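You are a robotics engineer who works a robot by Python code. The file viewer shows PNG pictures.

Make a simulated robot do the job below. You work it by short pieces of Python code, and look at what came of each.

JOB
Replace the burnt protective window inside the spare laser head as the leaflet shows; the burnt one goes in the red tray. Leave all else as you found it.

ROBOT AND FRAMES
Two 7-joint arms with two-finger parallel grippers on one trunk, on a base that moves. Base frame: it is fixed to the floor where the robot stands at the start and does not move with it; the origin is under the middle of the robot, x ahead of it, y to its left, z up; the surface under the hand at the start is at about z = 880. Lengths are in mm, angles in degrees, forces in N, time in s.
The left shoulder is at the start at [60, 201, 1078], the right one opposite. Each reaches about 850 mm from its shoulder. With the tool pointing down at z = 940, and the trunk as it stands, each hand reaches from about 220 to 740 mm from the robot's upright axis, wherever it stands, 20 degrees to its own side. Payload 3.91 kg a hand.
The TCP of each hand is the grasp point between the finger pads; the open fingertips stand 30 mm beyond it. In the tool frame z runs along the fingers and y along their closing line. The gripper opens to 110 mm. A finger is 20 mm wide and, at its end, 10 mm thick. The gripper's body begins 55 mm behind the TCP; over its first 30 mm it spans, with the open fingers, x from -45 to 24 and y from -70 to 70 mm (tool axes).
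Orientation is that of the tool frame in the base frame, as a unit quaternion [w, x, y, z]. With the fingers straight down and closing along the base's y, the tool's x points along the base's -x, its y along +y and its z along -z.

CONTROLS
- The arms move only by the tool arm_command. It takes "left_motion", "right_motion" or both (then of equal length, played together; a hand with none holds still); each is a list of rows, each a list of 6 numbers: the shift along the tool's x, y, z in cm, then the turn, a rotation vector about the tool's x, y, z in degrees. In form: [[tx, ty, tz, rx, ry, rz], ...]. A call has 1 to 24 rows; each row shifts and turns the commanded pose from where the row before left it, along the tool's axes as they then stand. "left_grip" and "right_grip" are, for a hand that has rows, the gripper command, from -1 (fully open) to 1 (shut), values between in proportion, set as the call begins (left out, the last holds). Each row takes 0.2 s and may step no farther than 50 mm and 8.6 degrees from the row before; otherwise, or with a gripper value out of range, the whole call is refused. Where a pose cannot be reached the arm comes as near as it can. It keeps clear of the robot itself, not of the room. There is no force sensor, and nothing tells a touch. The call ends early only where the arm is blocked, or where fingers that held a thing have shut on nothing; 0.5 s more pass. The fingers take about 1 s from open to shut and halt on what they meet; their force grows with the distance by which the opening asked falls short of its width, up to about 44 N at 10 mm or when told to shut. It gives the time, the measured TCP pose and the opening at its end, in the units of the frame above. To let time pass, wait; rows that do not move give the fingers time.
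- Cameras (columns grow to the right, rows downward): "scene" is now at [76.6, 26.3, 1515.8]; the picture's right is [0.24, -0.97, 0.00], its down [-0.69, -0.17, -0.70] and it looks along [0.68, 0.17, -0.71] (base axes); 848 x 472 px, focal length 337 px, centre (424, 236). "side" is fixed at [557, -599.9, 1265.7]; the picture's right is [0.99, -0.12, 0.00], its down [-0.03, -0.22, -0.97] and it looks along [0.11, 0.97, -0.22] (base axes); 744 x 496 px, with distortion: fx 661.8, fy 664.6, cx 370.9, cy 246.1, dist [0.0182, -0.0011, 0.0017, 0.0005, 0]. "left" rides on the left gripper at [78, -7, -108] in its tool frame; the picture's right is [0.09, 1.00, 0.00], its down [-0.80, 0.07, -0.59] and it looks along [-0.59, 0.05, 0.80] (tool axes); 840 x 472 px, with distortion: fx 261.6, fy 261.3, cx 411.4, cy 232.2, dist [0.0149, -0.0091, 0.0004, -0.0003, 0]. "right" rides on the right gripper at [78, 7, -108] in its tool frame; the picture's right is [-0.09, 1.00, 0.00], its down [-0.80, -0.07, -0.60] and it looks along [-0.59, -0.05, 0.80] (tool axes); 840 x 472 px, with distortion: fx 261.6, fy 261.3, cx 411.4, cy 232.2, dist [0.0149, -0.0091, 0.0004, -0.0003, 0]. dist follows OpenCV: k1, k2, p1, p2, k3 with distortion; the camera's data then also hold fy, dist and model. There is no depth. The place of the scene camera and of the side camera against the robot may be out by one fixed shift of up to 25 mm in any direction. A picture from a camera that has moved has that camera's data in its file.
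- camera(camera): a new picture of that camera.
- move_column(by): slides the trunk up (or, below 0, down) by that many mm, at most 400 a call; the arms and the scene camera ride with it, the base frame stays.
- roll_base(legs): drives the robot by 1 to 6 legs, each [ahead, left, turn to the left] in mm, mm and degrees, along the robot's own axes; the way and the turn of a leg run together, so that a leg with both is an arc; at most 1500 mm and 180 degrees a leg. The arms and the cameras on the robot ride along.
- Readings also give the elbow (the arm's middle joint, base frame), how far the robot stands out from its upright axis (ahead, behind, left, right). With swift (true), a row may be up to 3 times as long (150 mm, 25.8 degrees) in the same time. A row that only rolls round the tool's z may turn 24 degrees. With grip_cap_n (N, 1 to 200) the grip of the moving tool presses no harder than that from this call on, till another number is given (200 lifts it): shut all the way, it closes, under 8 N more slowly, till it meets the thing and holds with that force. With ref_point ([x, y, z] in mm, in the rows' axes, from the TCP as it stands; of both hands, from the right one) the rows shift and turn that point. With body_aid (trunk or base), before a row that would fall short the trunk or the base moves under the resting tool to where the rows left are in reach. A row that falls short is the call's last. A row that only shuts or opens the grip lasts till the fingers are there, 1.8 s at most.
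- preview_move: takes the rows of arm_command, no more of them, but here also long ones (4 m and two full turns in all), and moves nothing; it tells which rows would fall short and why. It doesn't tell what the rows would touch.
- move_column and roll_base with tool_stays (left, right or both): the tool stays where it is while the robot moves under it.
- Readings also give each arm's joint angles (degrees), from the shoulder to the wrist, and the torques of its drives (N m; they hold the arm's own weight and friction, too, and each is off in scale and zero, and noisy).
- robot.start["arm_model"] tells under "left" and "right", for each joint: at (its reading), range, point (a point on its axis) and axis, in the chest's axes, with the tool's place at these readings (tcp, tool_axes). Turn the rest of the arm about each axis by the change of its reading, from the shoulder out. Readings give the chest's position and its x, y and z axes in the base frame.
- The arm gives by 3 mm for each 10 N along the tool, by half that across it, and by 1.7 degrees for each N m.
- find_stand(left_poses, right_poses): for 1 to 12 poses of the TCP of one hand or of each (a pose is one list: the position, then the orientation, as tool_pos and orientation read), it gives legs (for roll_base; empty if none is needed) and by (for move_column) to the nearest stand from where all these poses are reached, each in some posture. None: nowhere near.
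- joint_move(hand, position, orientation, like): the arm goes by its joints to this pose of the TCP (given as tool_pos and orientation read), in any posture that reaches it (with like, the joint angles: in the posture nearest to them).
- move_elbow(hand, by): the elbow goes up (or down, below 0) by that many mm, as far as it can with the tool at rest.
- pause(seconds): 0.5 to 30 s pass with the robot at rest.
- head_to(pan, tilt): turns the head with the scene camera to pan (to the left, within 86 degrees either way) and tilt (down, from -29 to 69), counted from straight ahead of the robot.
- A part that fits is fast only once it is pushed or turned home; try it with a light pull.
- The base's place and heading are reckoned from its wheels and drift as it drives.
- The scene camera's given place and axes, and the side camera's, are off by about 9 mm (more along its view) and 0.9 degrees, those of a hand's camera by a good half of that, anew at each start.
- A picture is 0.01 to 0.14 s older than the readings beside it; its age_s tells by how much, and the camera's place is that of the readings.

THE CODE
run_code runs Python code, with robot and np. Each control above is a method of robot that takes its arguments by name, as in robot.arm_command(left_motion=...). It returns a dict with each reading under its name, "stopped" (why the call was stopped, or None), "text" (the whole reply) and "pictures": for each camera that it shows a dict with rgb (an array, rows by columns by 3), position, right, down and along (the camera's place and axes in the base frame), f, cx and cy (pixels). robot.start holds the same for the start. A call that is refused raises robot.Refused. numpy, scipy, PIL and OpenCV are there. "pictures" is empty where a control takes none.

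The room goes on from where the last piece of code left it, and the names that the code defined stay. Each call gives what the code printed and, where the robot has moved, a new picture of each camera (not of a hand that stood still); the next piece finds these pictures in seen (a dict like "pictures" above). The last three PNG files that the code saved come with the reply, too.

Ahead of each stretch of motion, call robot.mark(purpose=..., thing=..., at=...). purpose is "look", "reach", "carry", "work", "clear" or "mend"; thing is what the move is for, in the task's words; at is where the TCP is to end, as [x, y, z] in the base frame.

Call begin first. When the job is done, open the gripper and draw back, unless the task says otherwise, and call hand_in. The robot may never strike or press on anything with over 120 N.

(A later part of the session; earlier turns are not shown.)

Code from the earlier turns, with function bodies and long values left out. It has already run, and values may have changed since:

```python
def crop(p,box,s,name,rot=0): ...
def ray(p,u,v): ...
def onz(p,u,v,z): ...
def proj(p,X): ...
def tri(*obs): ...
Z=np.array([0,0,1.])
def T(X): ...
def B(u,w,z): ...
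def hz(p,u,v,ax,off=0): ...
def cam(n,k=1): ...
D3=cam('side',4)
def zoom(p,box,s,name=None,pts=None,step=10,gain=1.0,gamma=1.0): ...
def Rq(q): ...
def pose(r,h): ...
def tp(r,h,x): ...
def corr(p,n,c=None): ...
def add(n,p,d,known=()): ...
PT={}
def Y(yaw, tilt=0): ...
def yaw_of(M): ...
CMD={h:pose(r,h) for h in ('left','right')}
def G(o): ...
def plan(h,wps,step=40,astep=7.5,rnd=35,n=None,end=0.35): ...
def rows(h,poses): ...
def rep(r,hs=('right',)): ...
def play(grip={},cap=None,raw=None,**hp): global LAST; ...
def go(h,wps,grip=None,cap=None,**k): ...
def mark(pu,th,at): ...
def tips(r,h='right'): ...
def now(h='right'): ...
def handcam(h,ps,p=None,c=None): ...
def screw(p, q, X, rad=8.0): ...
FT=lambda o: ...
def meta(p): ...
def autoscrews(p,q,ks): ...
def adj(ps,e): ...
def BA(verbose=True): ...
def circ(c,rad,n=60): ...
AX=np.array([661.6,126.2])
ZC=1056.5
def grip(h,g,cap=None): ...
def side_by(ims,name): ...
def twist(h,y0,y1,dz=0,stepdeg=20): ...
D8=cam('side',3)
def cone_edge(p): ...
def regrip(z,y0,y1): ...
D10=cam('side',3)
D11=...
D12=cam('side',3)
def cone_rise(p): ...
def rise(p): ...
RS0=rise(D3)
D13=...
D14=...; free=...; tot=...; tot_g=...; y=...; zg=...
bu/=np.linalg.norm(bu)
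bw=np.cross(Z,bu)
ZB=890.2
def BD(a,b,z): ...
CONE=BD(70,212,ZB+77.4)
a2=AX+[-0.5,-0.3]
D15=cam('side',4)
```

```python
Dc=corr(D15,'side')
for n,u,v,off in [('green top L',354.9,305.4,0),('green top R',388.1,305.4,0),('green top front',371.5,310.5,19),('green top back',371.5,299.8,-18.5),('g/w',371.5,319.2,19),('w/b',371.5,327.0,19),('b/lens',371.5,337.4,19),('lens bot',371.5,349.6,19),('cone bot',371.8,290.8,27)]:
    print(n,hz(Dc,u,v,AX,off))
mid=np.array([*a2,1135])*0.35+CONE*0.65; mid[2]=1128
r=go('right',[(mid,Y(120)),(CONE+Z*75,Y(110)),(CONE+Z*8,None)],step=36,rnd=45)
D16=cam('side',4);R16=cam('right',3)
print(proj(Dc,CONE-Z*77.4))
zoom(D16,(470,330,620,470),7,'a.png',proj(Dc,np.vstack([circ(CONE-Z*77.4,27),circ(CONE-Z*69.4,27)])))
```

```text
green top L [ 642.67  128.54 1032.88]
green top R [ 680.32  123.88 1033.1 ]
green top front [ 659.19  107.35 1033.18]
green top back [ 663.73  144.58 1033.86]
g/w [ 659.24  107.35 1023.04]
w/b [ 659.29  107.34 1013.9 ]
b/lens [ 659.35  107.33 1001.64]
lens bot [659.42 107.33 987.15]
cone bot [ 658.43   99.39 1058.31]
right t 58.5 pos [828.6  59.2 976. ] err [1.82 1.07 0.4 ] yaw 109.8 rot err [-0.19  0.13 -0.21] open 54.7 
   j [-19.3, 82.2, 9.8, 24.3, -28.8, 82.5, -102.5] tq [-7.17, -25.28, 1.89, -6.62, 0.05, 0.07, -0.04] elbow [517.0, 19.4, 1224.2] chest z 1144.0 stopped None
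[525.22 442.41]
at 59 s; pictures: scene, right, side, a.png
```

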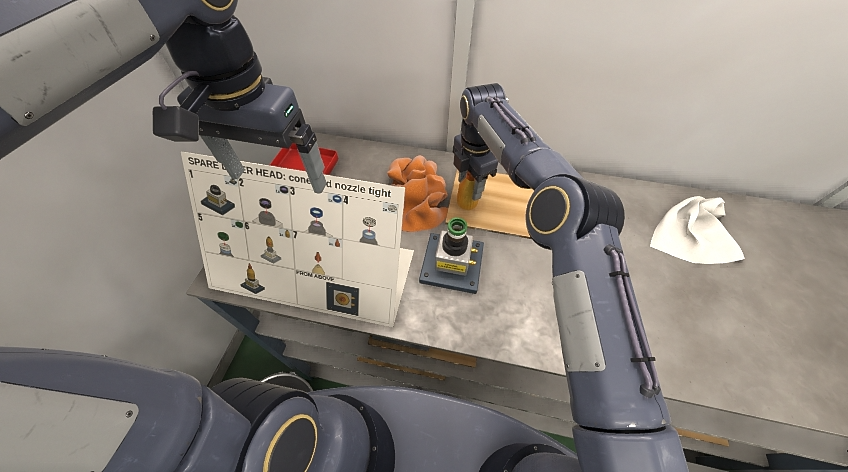

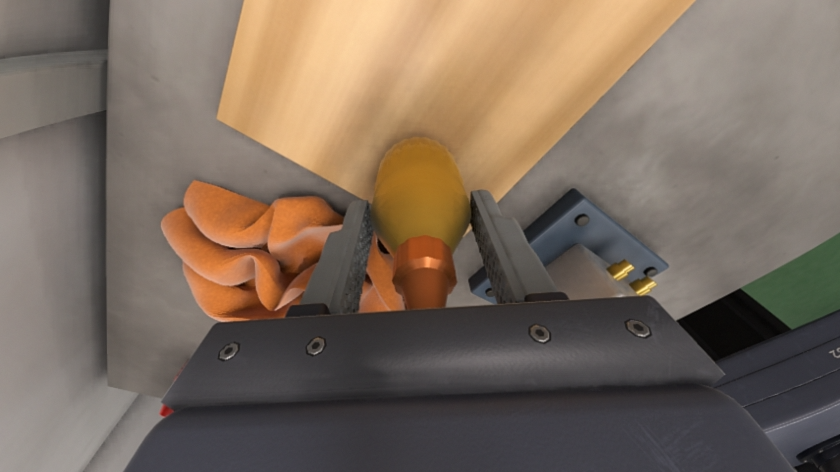

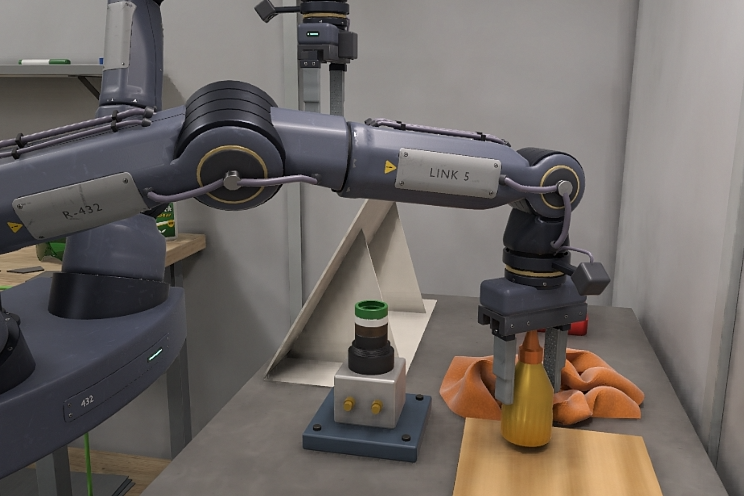

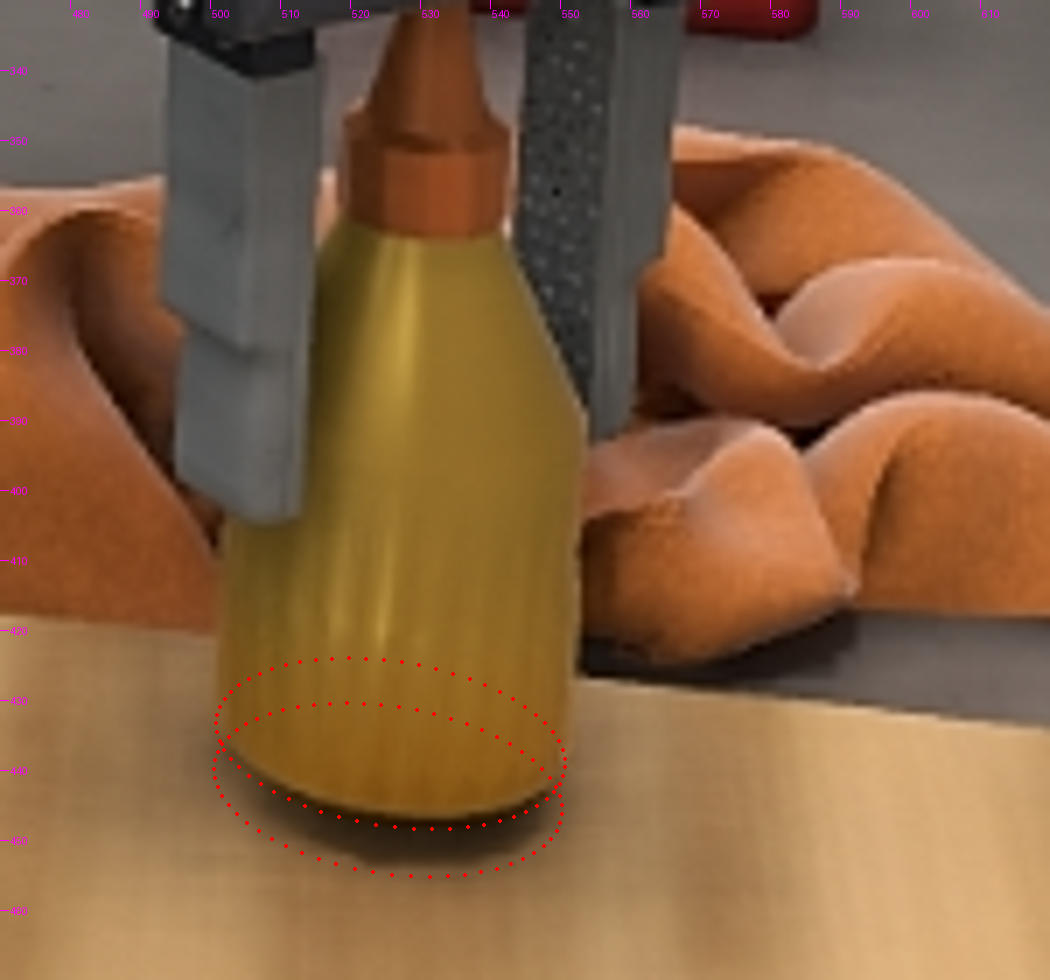

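```python
r=go('right',[(CONE-Z*1.8,None)],n=2)
D17=cam('side',3);R17=cam('right',3); POS17=CMD['right']
mark('clear','cone',CONE+Z*100)
r=grip('right',G(74))
D18=cam('side',3);R18=cam('right',3)
side_by([zoom(p,(480,360,580,470),5) for p in (D16,D17,D18)],'a.png')
```

```text
right t 59.3 pos [826.5  60.8 966.9] err [-0.28  2.67  1.1 ] yaw 109.8 rot err [-0.19  0.13 -0.21] open 54.7 
   j [-18.9, 82.4, 9.7, 25.6, -28.8, 81.0, -102.2] tq [-6.62, -25.47, 1.88, -6.66, 0.02, 0.05, -0.01] elbow [520.1, 19.2, 1222.1] chest z 1144.0 stopped None
right t 60.2 pos [826.1  60.4 967.3] err [-0.68  2.27  1.5 ] yaw 109.8 rot err [-0.12  0.23 -0.21] open 74.0 
   j [-18.9, 82.4, 9.7, 25.6, -28.8, 81.1, -102.2] tq [-6.28, -22.3, 1.83, -6.22, 0.08, 0.16, -0.08] elbow [520.1, 19.2, 1222.1] chest z 1144.0 stopped None
at 60 s; pictures: scene, right, side, a.png
```

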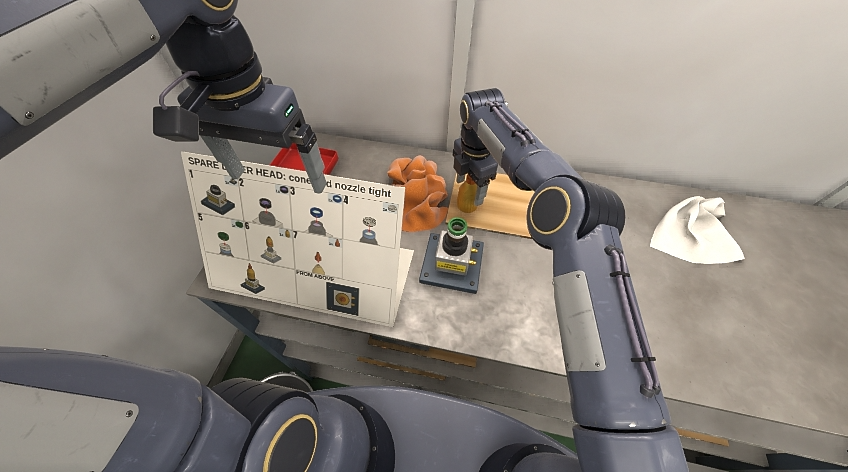

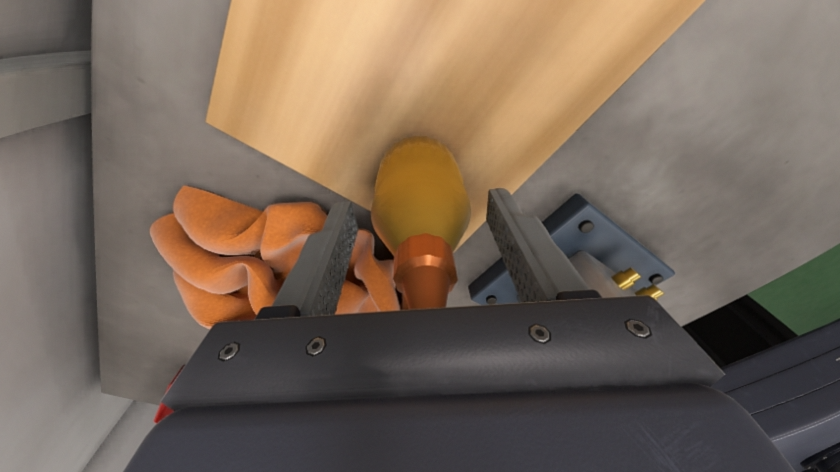

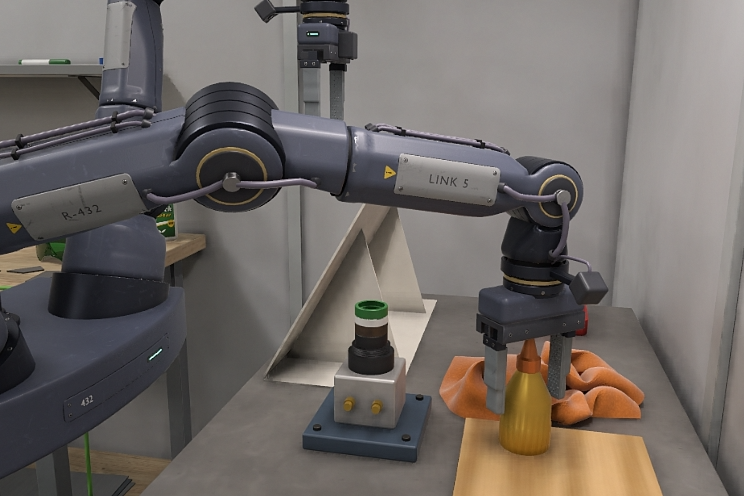

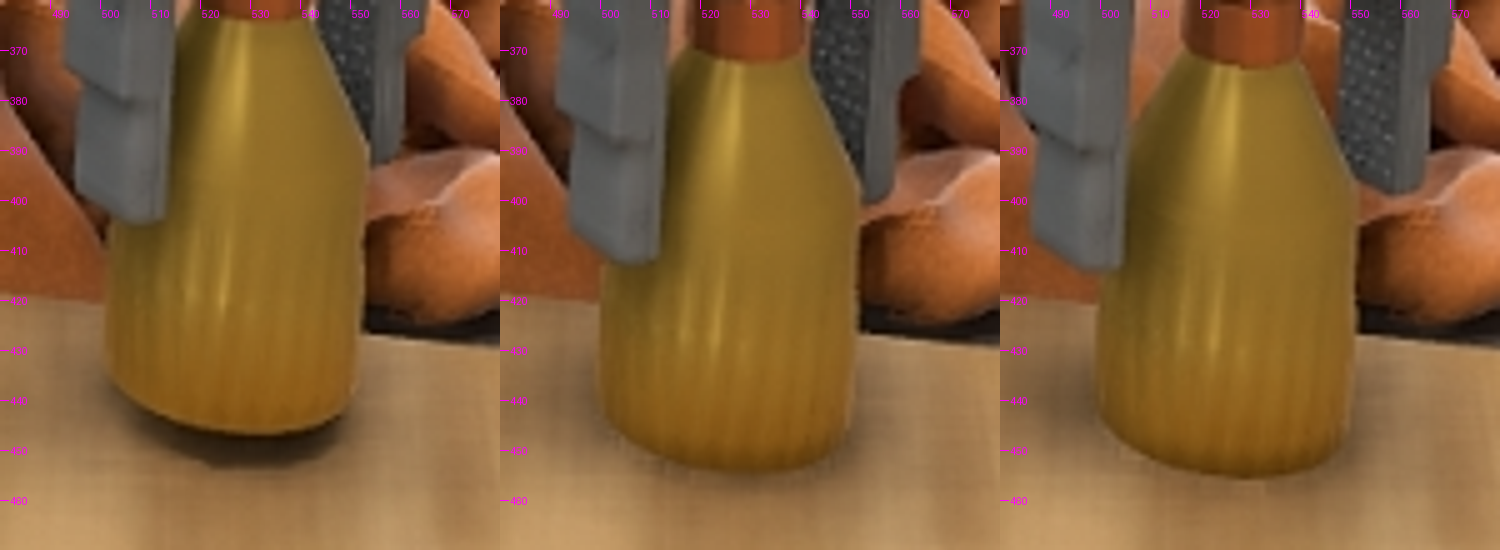

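```python
YR=80
mark('reach','green ring',[*a2,1054])
r=go('right',[([CONE[0],CONE[1],1100],Y(105)),([*a2,1110],Y(YR)),([*a2,1068],None)],grip=G(74),step=38,rnd=45)
D19=cam('side',4);R19=cam('right',4);POS19=CMD['right']
q=handcam('right',CMD['right'])
zoom(R19,(330,130,510,260),6,'a.png',proj(q,circ([*AX,1033.3],19)))
zoom(D19,(315,260,430,360),9,'b.png',proj(Dc,[CMD['right'][0]+CMD['right'][1]@np.array(x) for x in FT(74)]))
```

```text
right t 63.1 pos [ 661.3  127.6 1069.1] err [0.2 1.7 1.1] yaw 79.9 rot err [-0.44 -0.37 -0.07] open 74.0 
   j [-29.2, 46.3, 6.3, 81.7, -23.7, 65.6, -53.4] tq [-3.81, -16.08, 2.83, -5.77, 0.08, 0.13, -0.1] elbow [404.3, -0.1, 1404.7] chest z 1142.8 stopped None
at 63 s; pictures: scene, right, side, a.png, b.png
```

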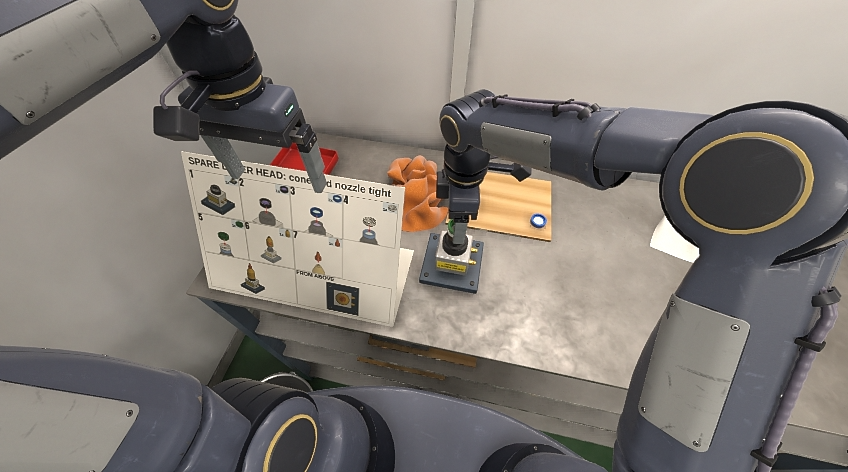

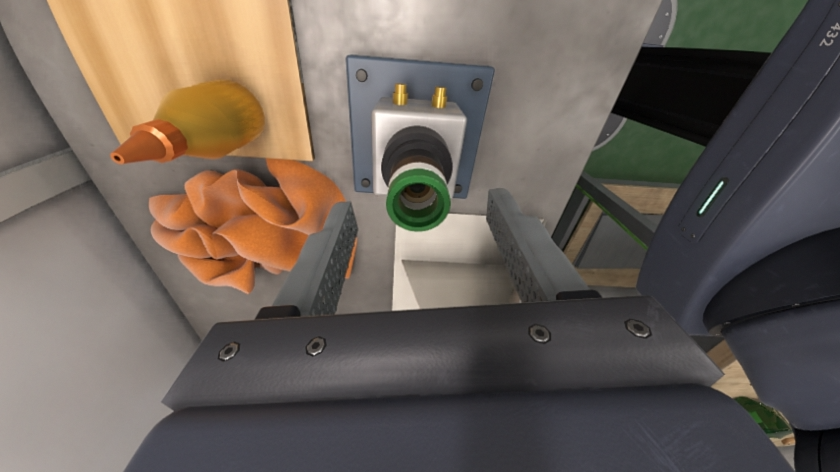

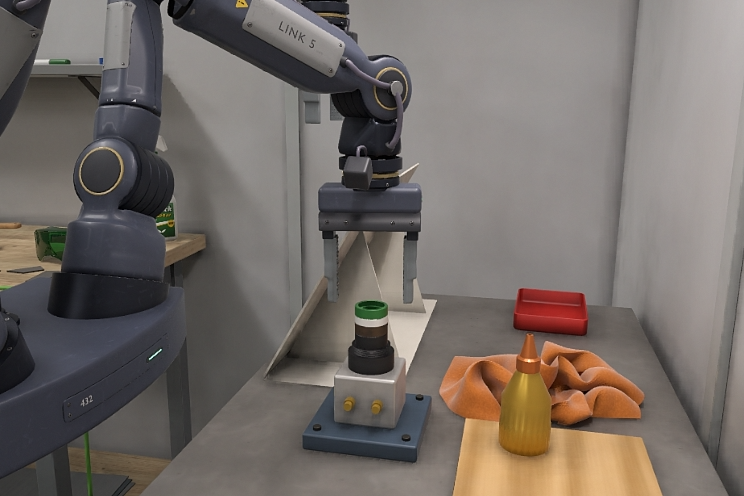

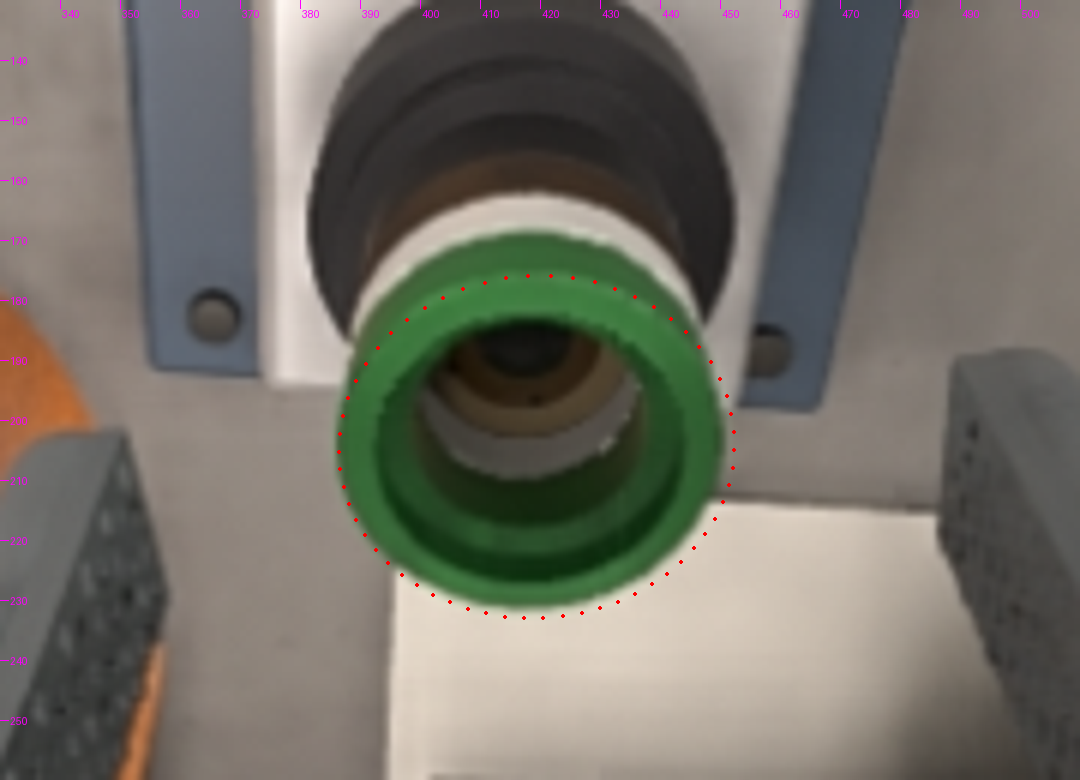

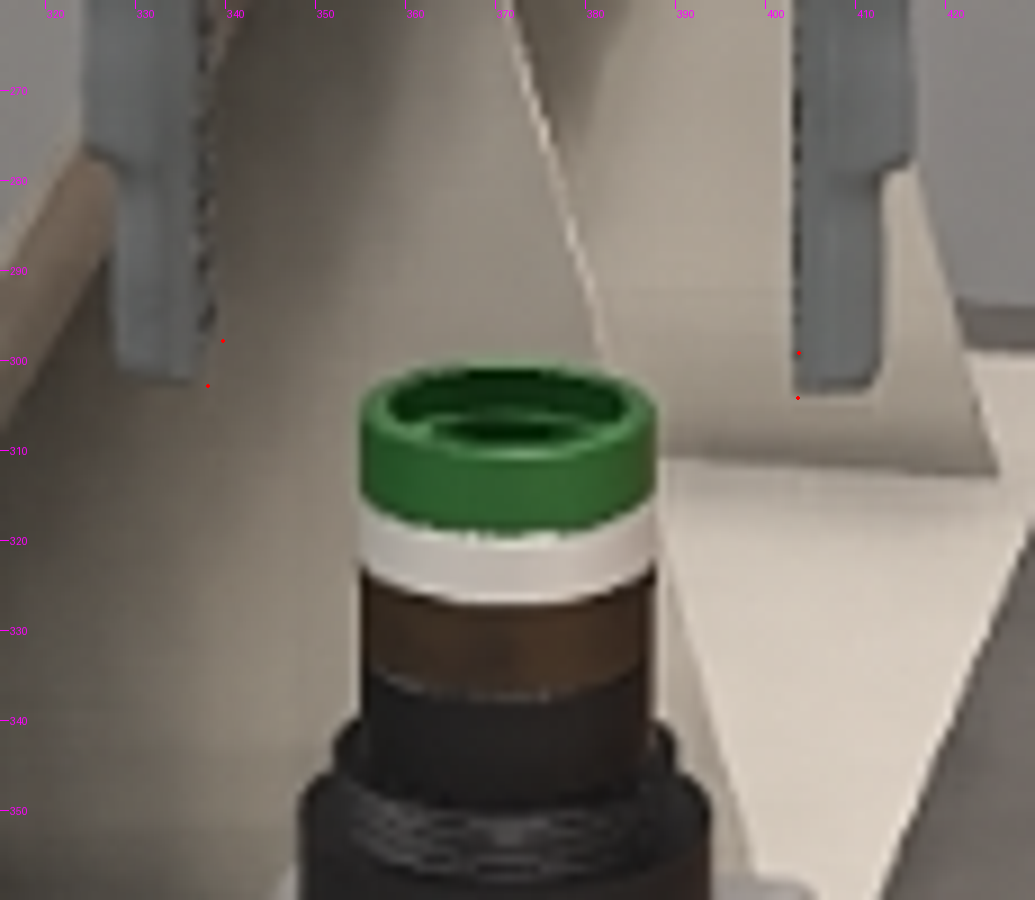

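```python
a3=np.array([661.8,126.2])
r=go('right',[([*a3,1054],None)],grip=G(50),n=3)
D20=cam('side',4);R20=cam('right',3)
zoom(D20,(335,280,410,350),12,'b.png',proj(Dc,[CMD['right'][0]+CMD['right'][1]@np.array(x) for x in FT(r['right_opening'])]))
zoom(R20,(350,150,490,260),6,'a.png',proj(handcam('right',CMD['right']),circ([*AX,1033.3],19)))
```

```text
right t 64.2 pos [ 661.   128.  1054.3] err [-0.8  1.8  0.3] yaw 79.9 rot err [ 0.22 -0.26 -0.14] open 49.8 
   j [-28.5, 47.3, 6.2, 82.6, -23.8, 63.4, -53.5] tq [-4.49, -15.79, 2.88, -5.93, 0.09, 0.23, -0.02] elbow [407.0, 0.8, 1396.5] chest z 1142.8 stopped None
at 64 s; pictures: scene, right, side, b.png, a.png
```

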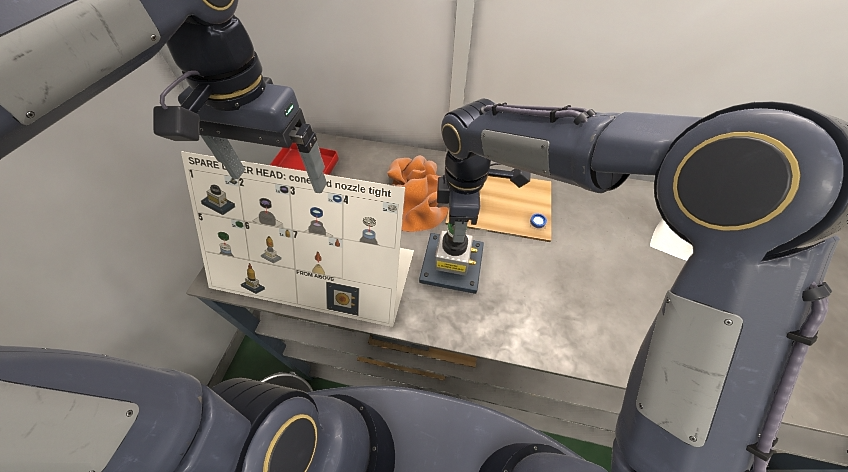

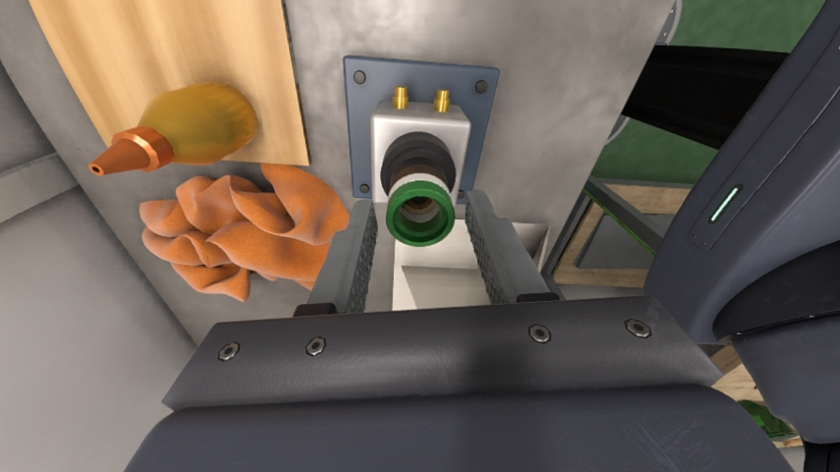

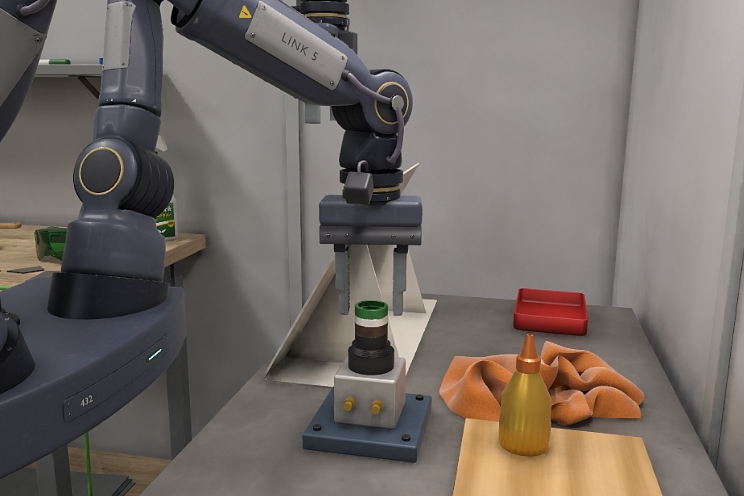

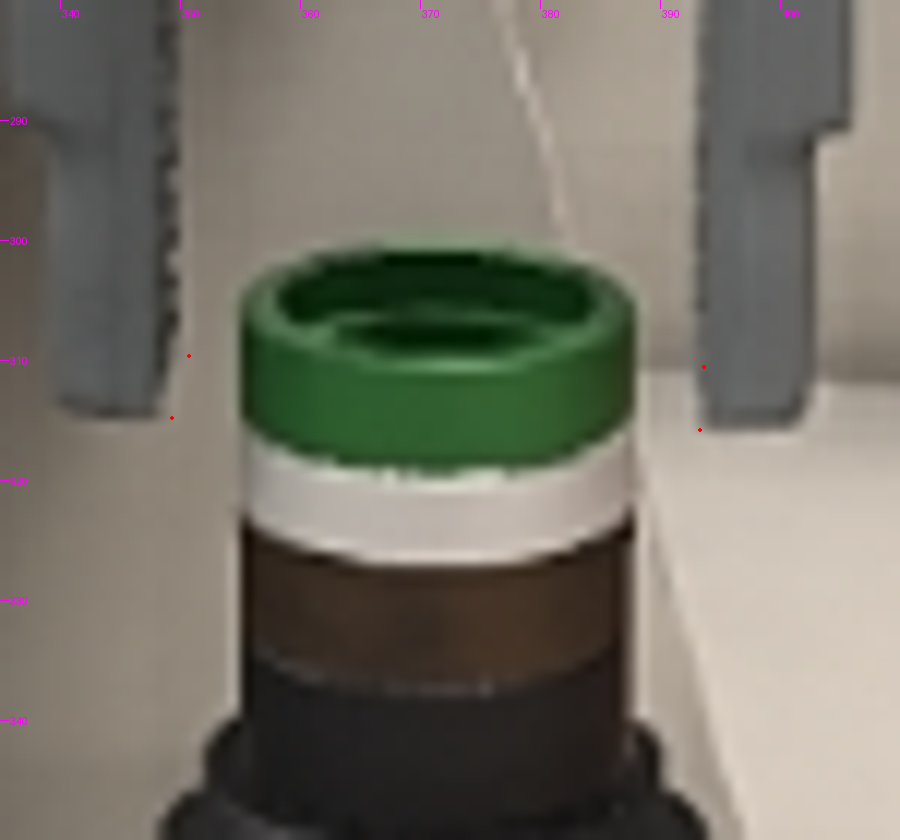

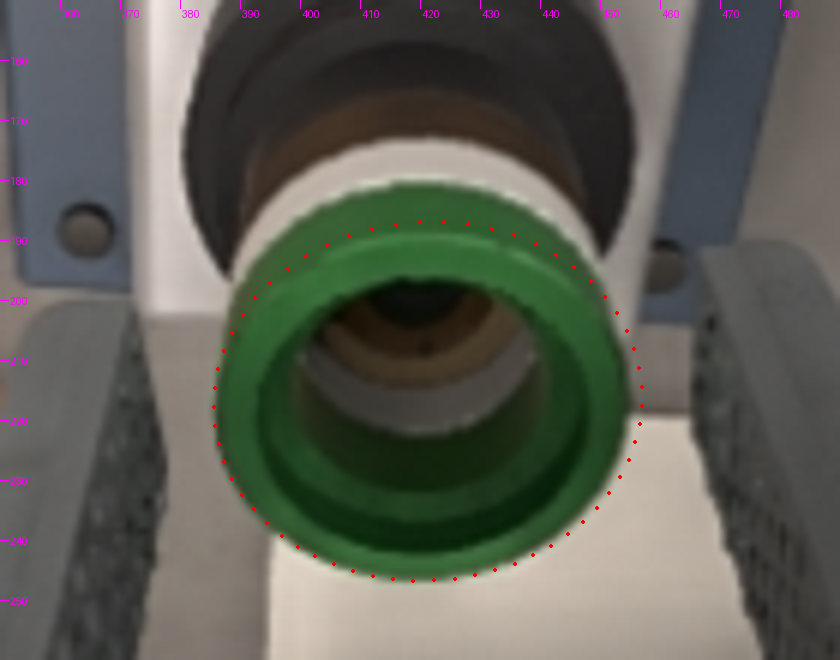

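```python
r=grip('right',1.0,cap=18)
D21=cam('side',4);R21=cam('right',4);POS21=CMD['right']
GREEN=BD(46,132,ZB+35)
mark('carry','green ring',GREEN)
r=go('right',[([*a3,1072],None)],n=3,end=1)
D22=cam('side',4);R22=cam('right',4)
side_by([zoom(p,(340,270,405,350),10) for p in (D21,D22)],'a.png')
side_by([zoom(p,(360,140,480,260),5) for p in (R21,R22)],'b.png')
```

```text
right t 65.3 pos [ 661.8  127.4 1055.6] err [0.  1.2 1.6] yaw 80.0 rot err [-0.07  0.09  0.02] open 37.0 
   j [-28.5, 47.4, 6.2, 82.3, -23.7, 63.9, -53.6] tq [-3.24, -15.04, 2.53, -5.62, 0.03, 0.17, -0.13] elbow [407.0, 0.8, 1396.5] chest z 1142.9 stopped None
right t 66.3 pos [ 662.3  127.2 1071.5] err [ 0.5  1.  -0.5] yaw 80.0 rot err [-0.07  0.09  0.02] open 36.9 
   j [-28.9, 46.3, 6.6, 81.0, -23.3, 66.5, -53.9] tq [-3.68, -16.86, 2.75, -6.25, 0.11, 0.21, -0.12] elbow [404.4, 2.7, 1401.0] chest z 1142.8 stopped None
at 66 s; pictures: scene, right, side, a.png, b.png
```

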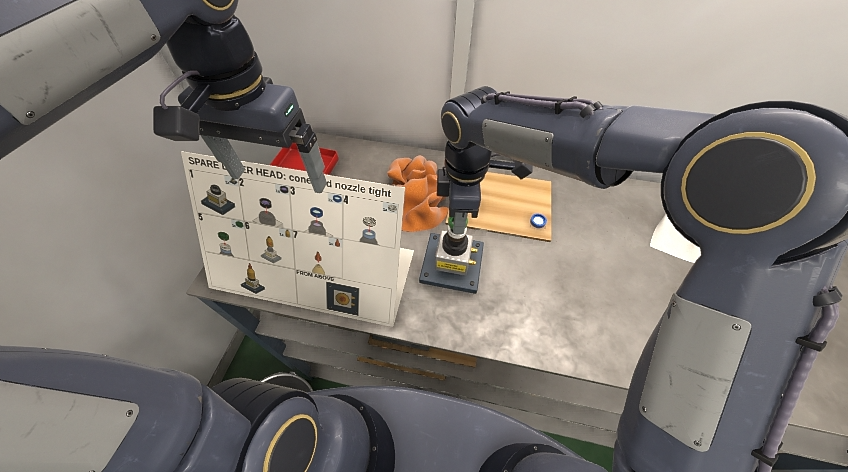

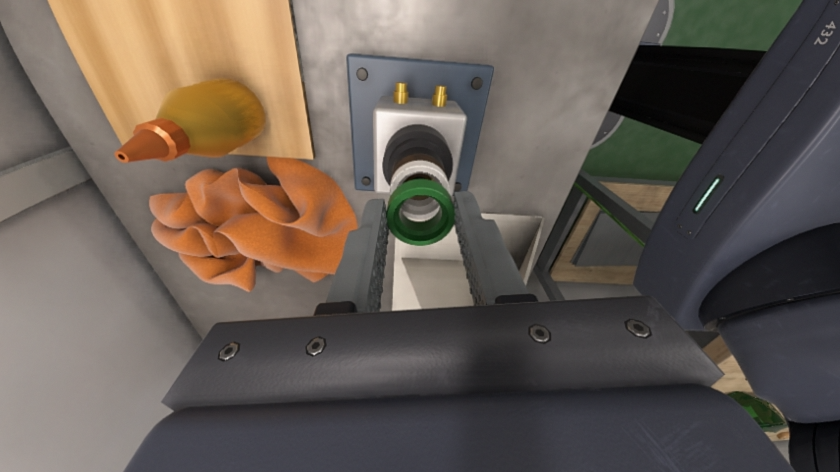

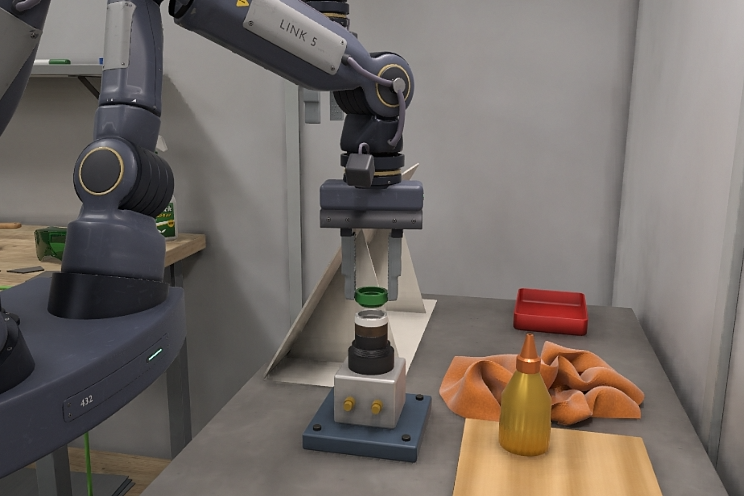

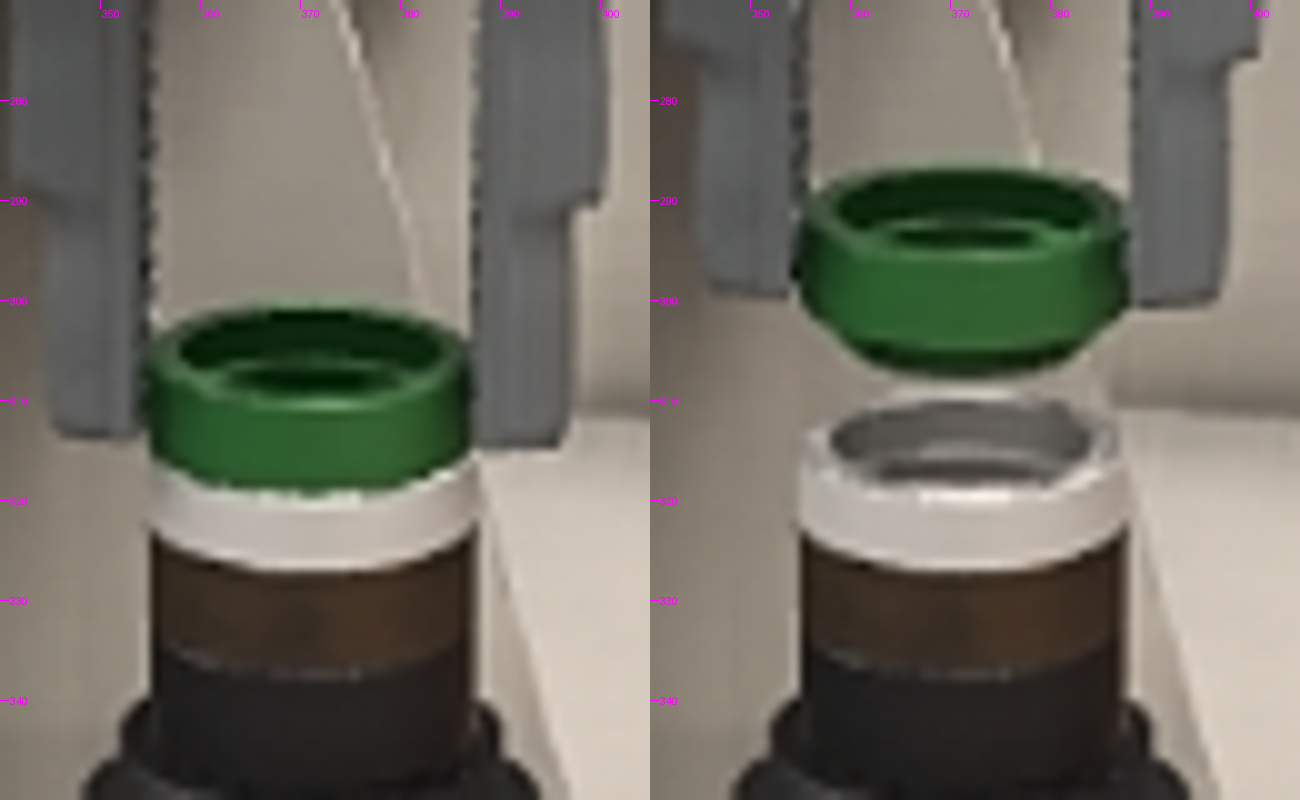

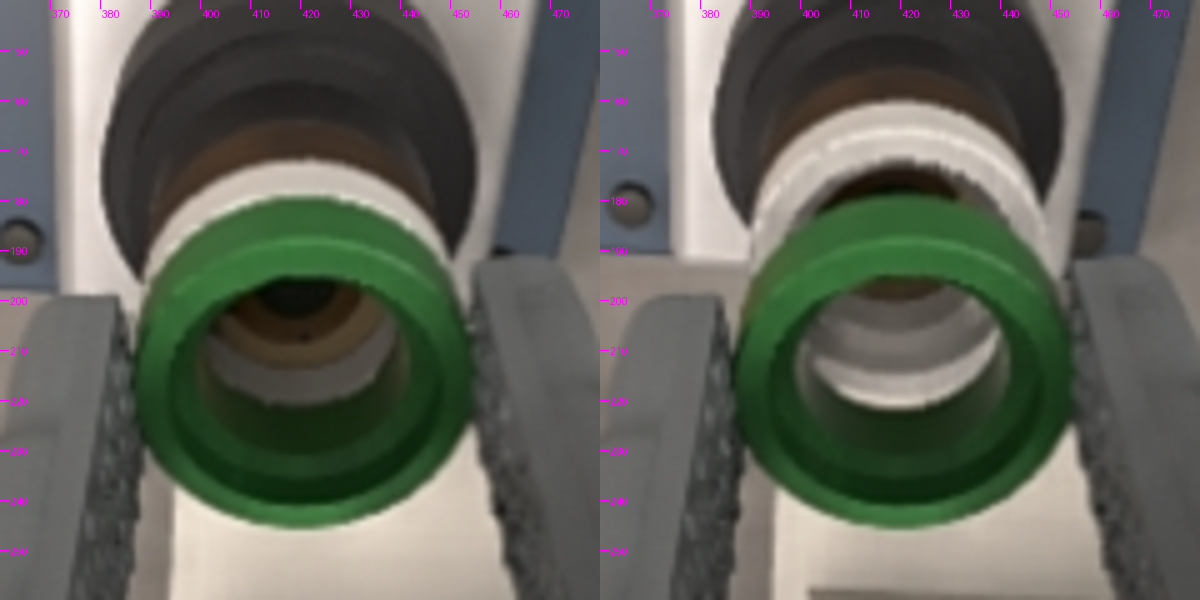

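```python
def arc_to_board(Pb,z0):
    s=np.array([*a3,z0]); m=s+(Pb-s)*0.45; m[2]=z0+4
    return [(m,None),(Pb+Z*55,None),(Pb,None)]
def finish(pl,tail): return pl+[(np.array(p,float),pl[-1][1]) for p in tail]
GREEN=BD(46,130,925.3)
mark('carry','green ring',GREEN)
r=play(right=finish(plan('right',arc_to_board(GREEN+Z*3,1072),step=38,rnd=45),[GREEN]))
D23=cam('side',4);R23=cam('right',4)
side_by([zoom(p,(360,140,480,260),5) for p in (R22,R23)],'b.png')
zoom(D23,(450,420,540,496),10,'a.png')
```

```text
right t 68.6 pos [775.8 -10.  928.6] err [-1.07  1.22  3.3 ] yaw 79.9 rot err [ 0.07 -0.09 -0.14] open 36.9 
   j [-11.6, 71.0, 4.0, 51.8, -26.0, 64.2, -73.8] tq [-6.0, -21.74, 2.38, -5.41, 0.01, 0.06, -0.03] elbow [493.0, -40.7, 1270.3] chest z 1142.8 stopped None
at 69 s; pictures: scene, right, side, b.png, a.png
```

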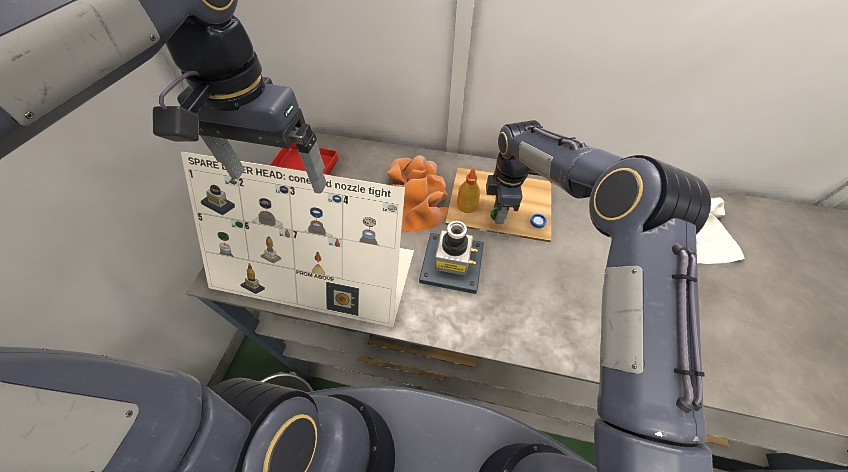

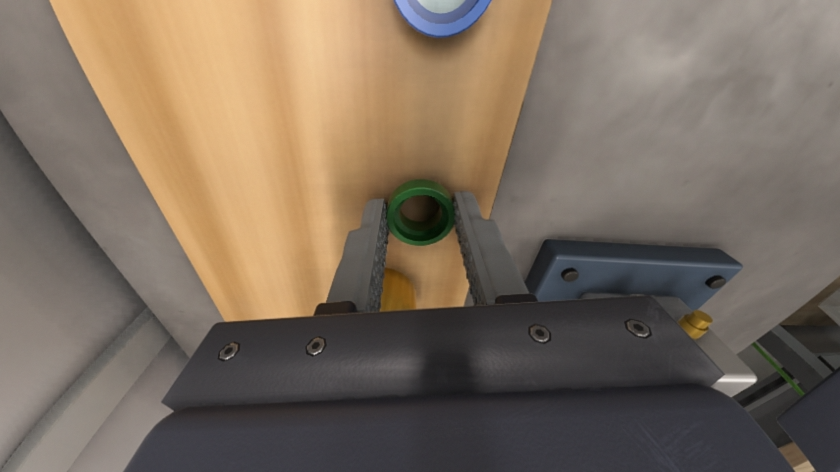

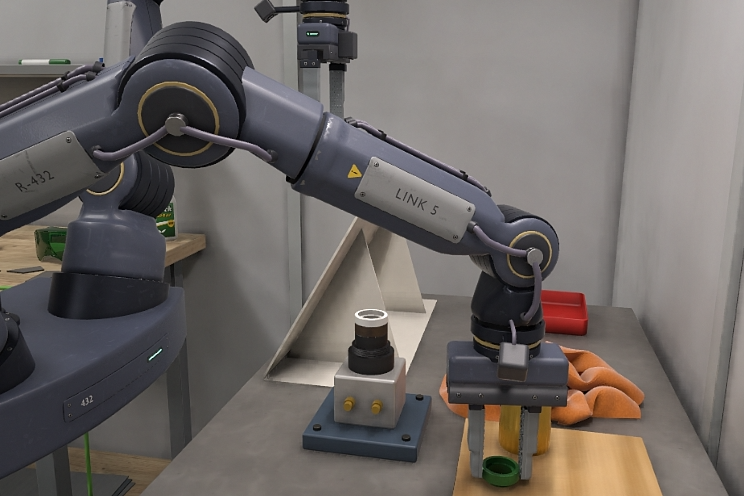

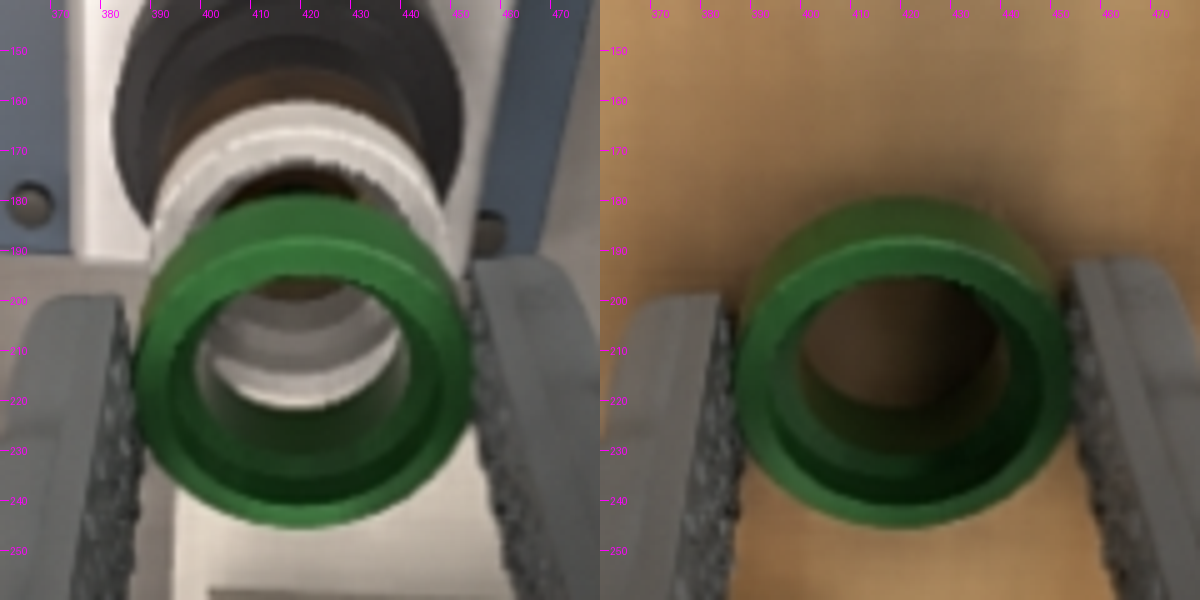

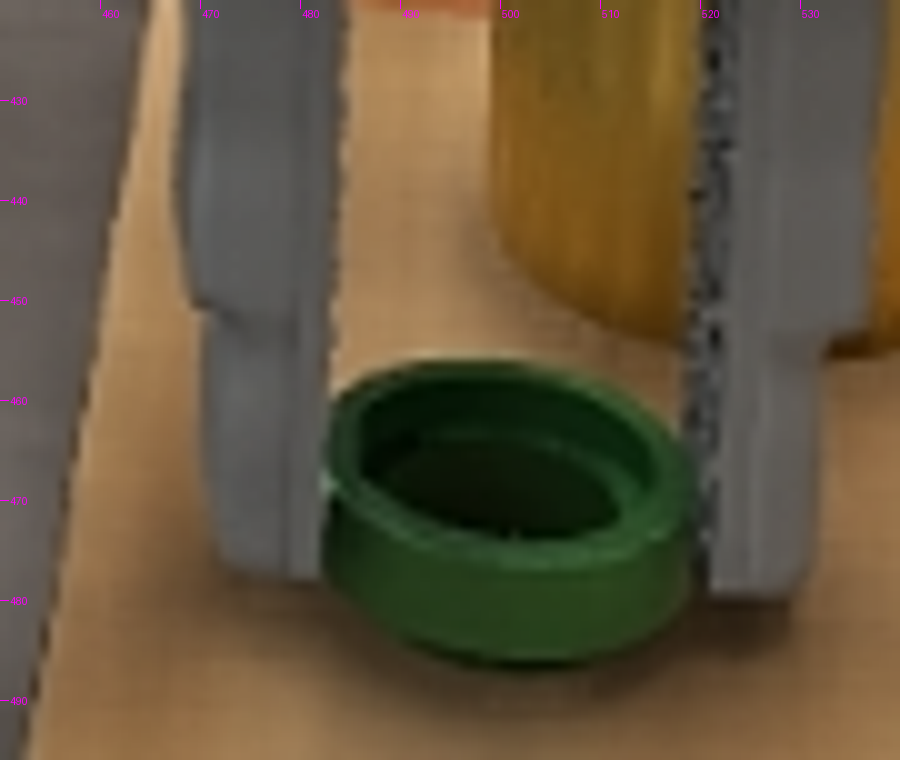

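```python
GREEN[2]-=1.3
r=play(grip={'right':G(50)},right=[(GREEN.copy(),Y(YR))])
if r['right_opening']<44: r=grip('right',G(50))
D24=cam('side',4);R24=cam('right',4);POS24=CMD['right']
def arc_to_head(z1,zc):
    s=CMD['right'][0]; e=np.array([*a3,zc]); m=s+(e-s)*0.35; m[2]=zc
    return [(s+Z*55,None),(m,None),(e,None),([*a3,z1],None)]
mark('reach','white ring',[*a3,1044.8])
r=play(right=finish(plan('right',arc_to_head(1048,1085),step=38,rnd=30),[[*a3,1044.8]]))
D25=cam('side',4);R25=cam('right',4)
side_by([zoom(p,(450,420,540,496),7) for p in (D23,D24)],'a.png')
zoom(D25,(335,285,410,355),12,'b.png',proj(Dc,[CMD['right'][0]+CMD['right'][1]@np.array(x) for x in FT(r['right_opening'])]))
side_by([zoom(R24,(350,150,490,260),5),zoom(R25,(350,150,490,260),5,None,proj(handcam('right',CMD['right']),circ([*AX,1023],19)))],'c.png')
```

```text
right t 69.7 pos [777.2  -9.4 926.5] err [0.33 1.82 2.5 ] yaw 79.9 rot err [ 0.    0.   -0.14] open 49.6 
   j [-11.6, 71.3, 4.0, 51.6, -26.0, 64.2, -73.8] tq [-6.32, -20.9, 2.52, -5.71, 0.08, 0.17, -0.03] elbow [495.1, -40.0, 1263.4] chest z 1142.8 stopped None
right t 72.4 pos [ 659.9  127.8 1047.3] err [-1.9  1.6  2.5] yaw 79.9 rot err [ 0.    0.   -0.14] open 49.6 
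   j [-28.2, 47.7, 6.4, 83.5, -24.4, 62.4, -52.8] tq [-3.89, -16.54, 2.8, -5.38, 0.06, 0.07, -0.12] elbow [408.3, -1.0, 1399.8] chest z 1142.8 stopped None
at 72 s; pictures: scene, right, side, a.png, b.png, c.png
```

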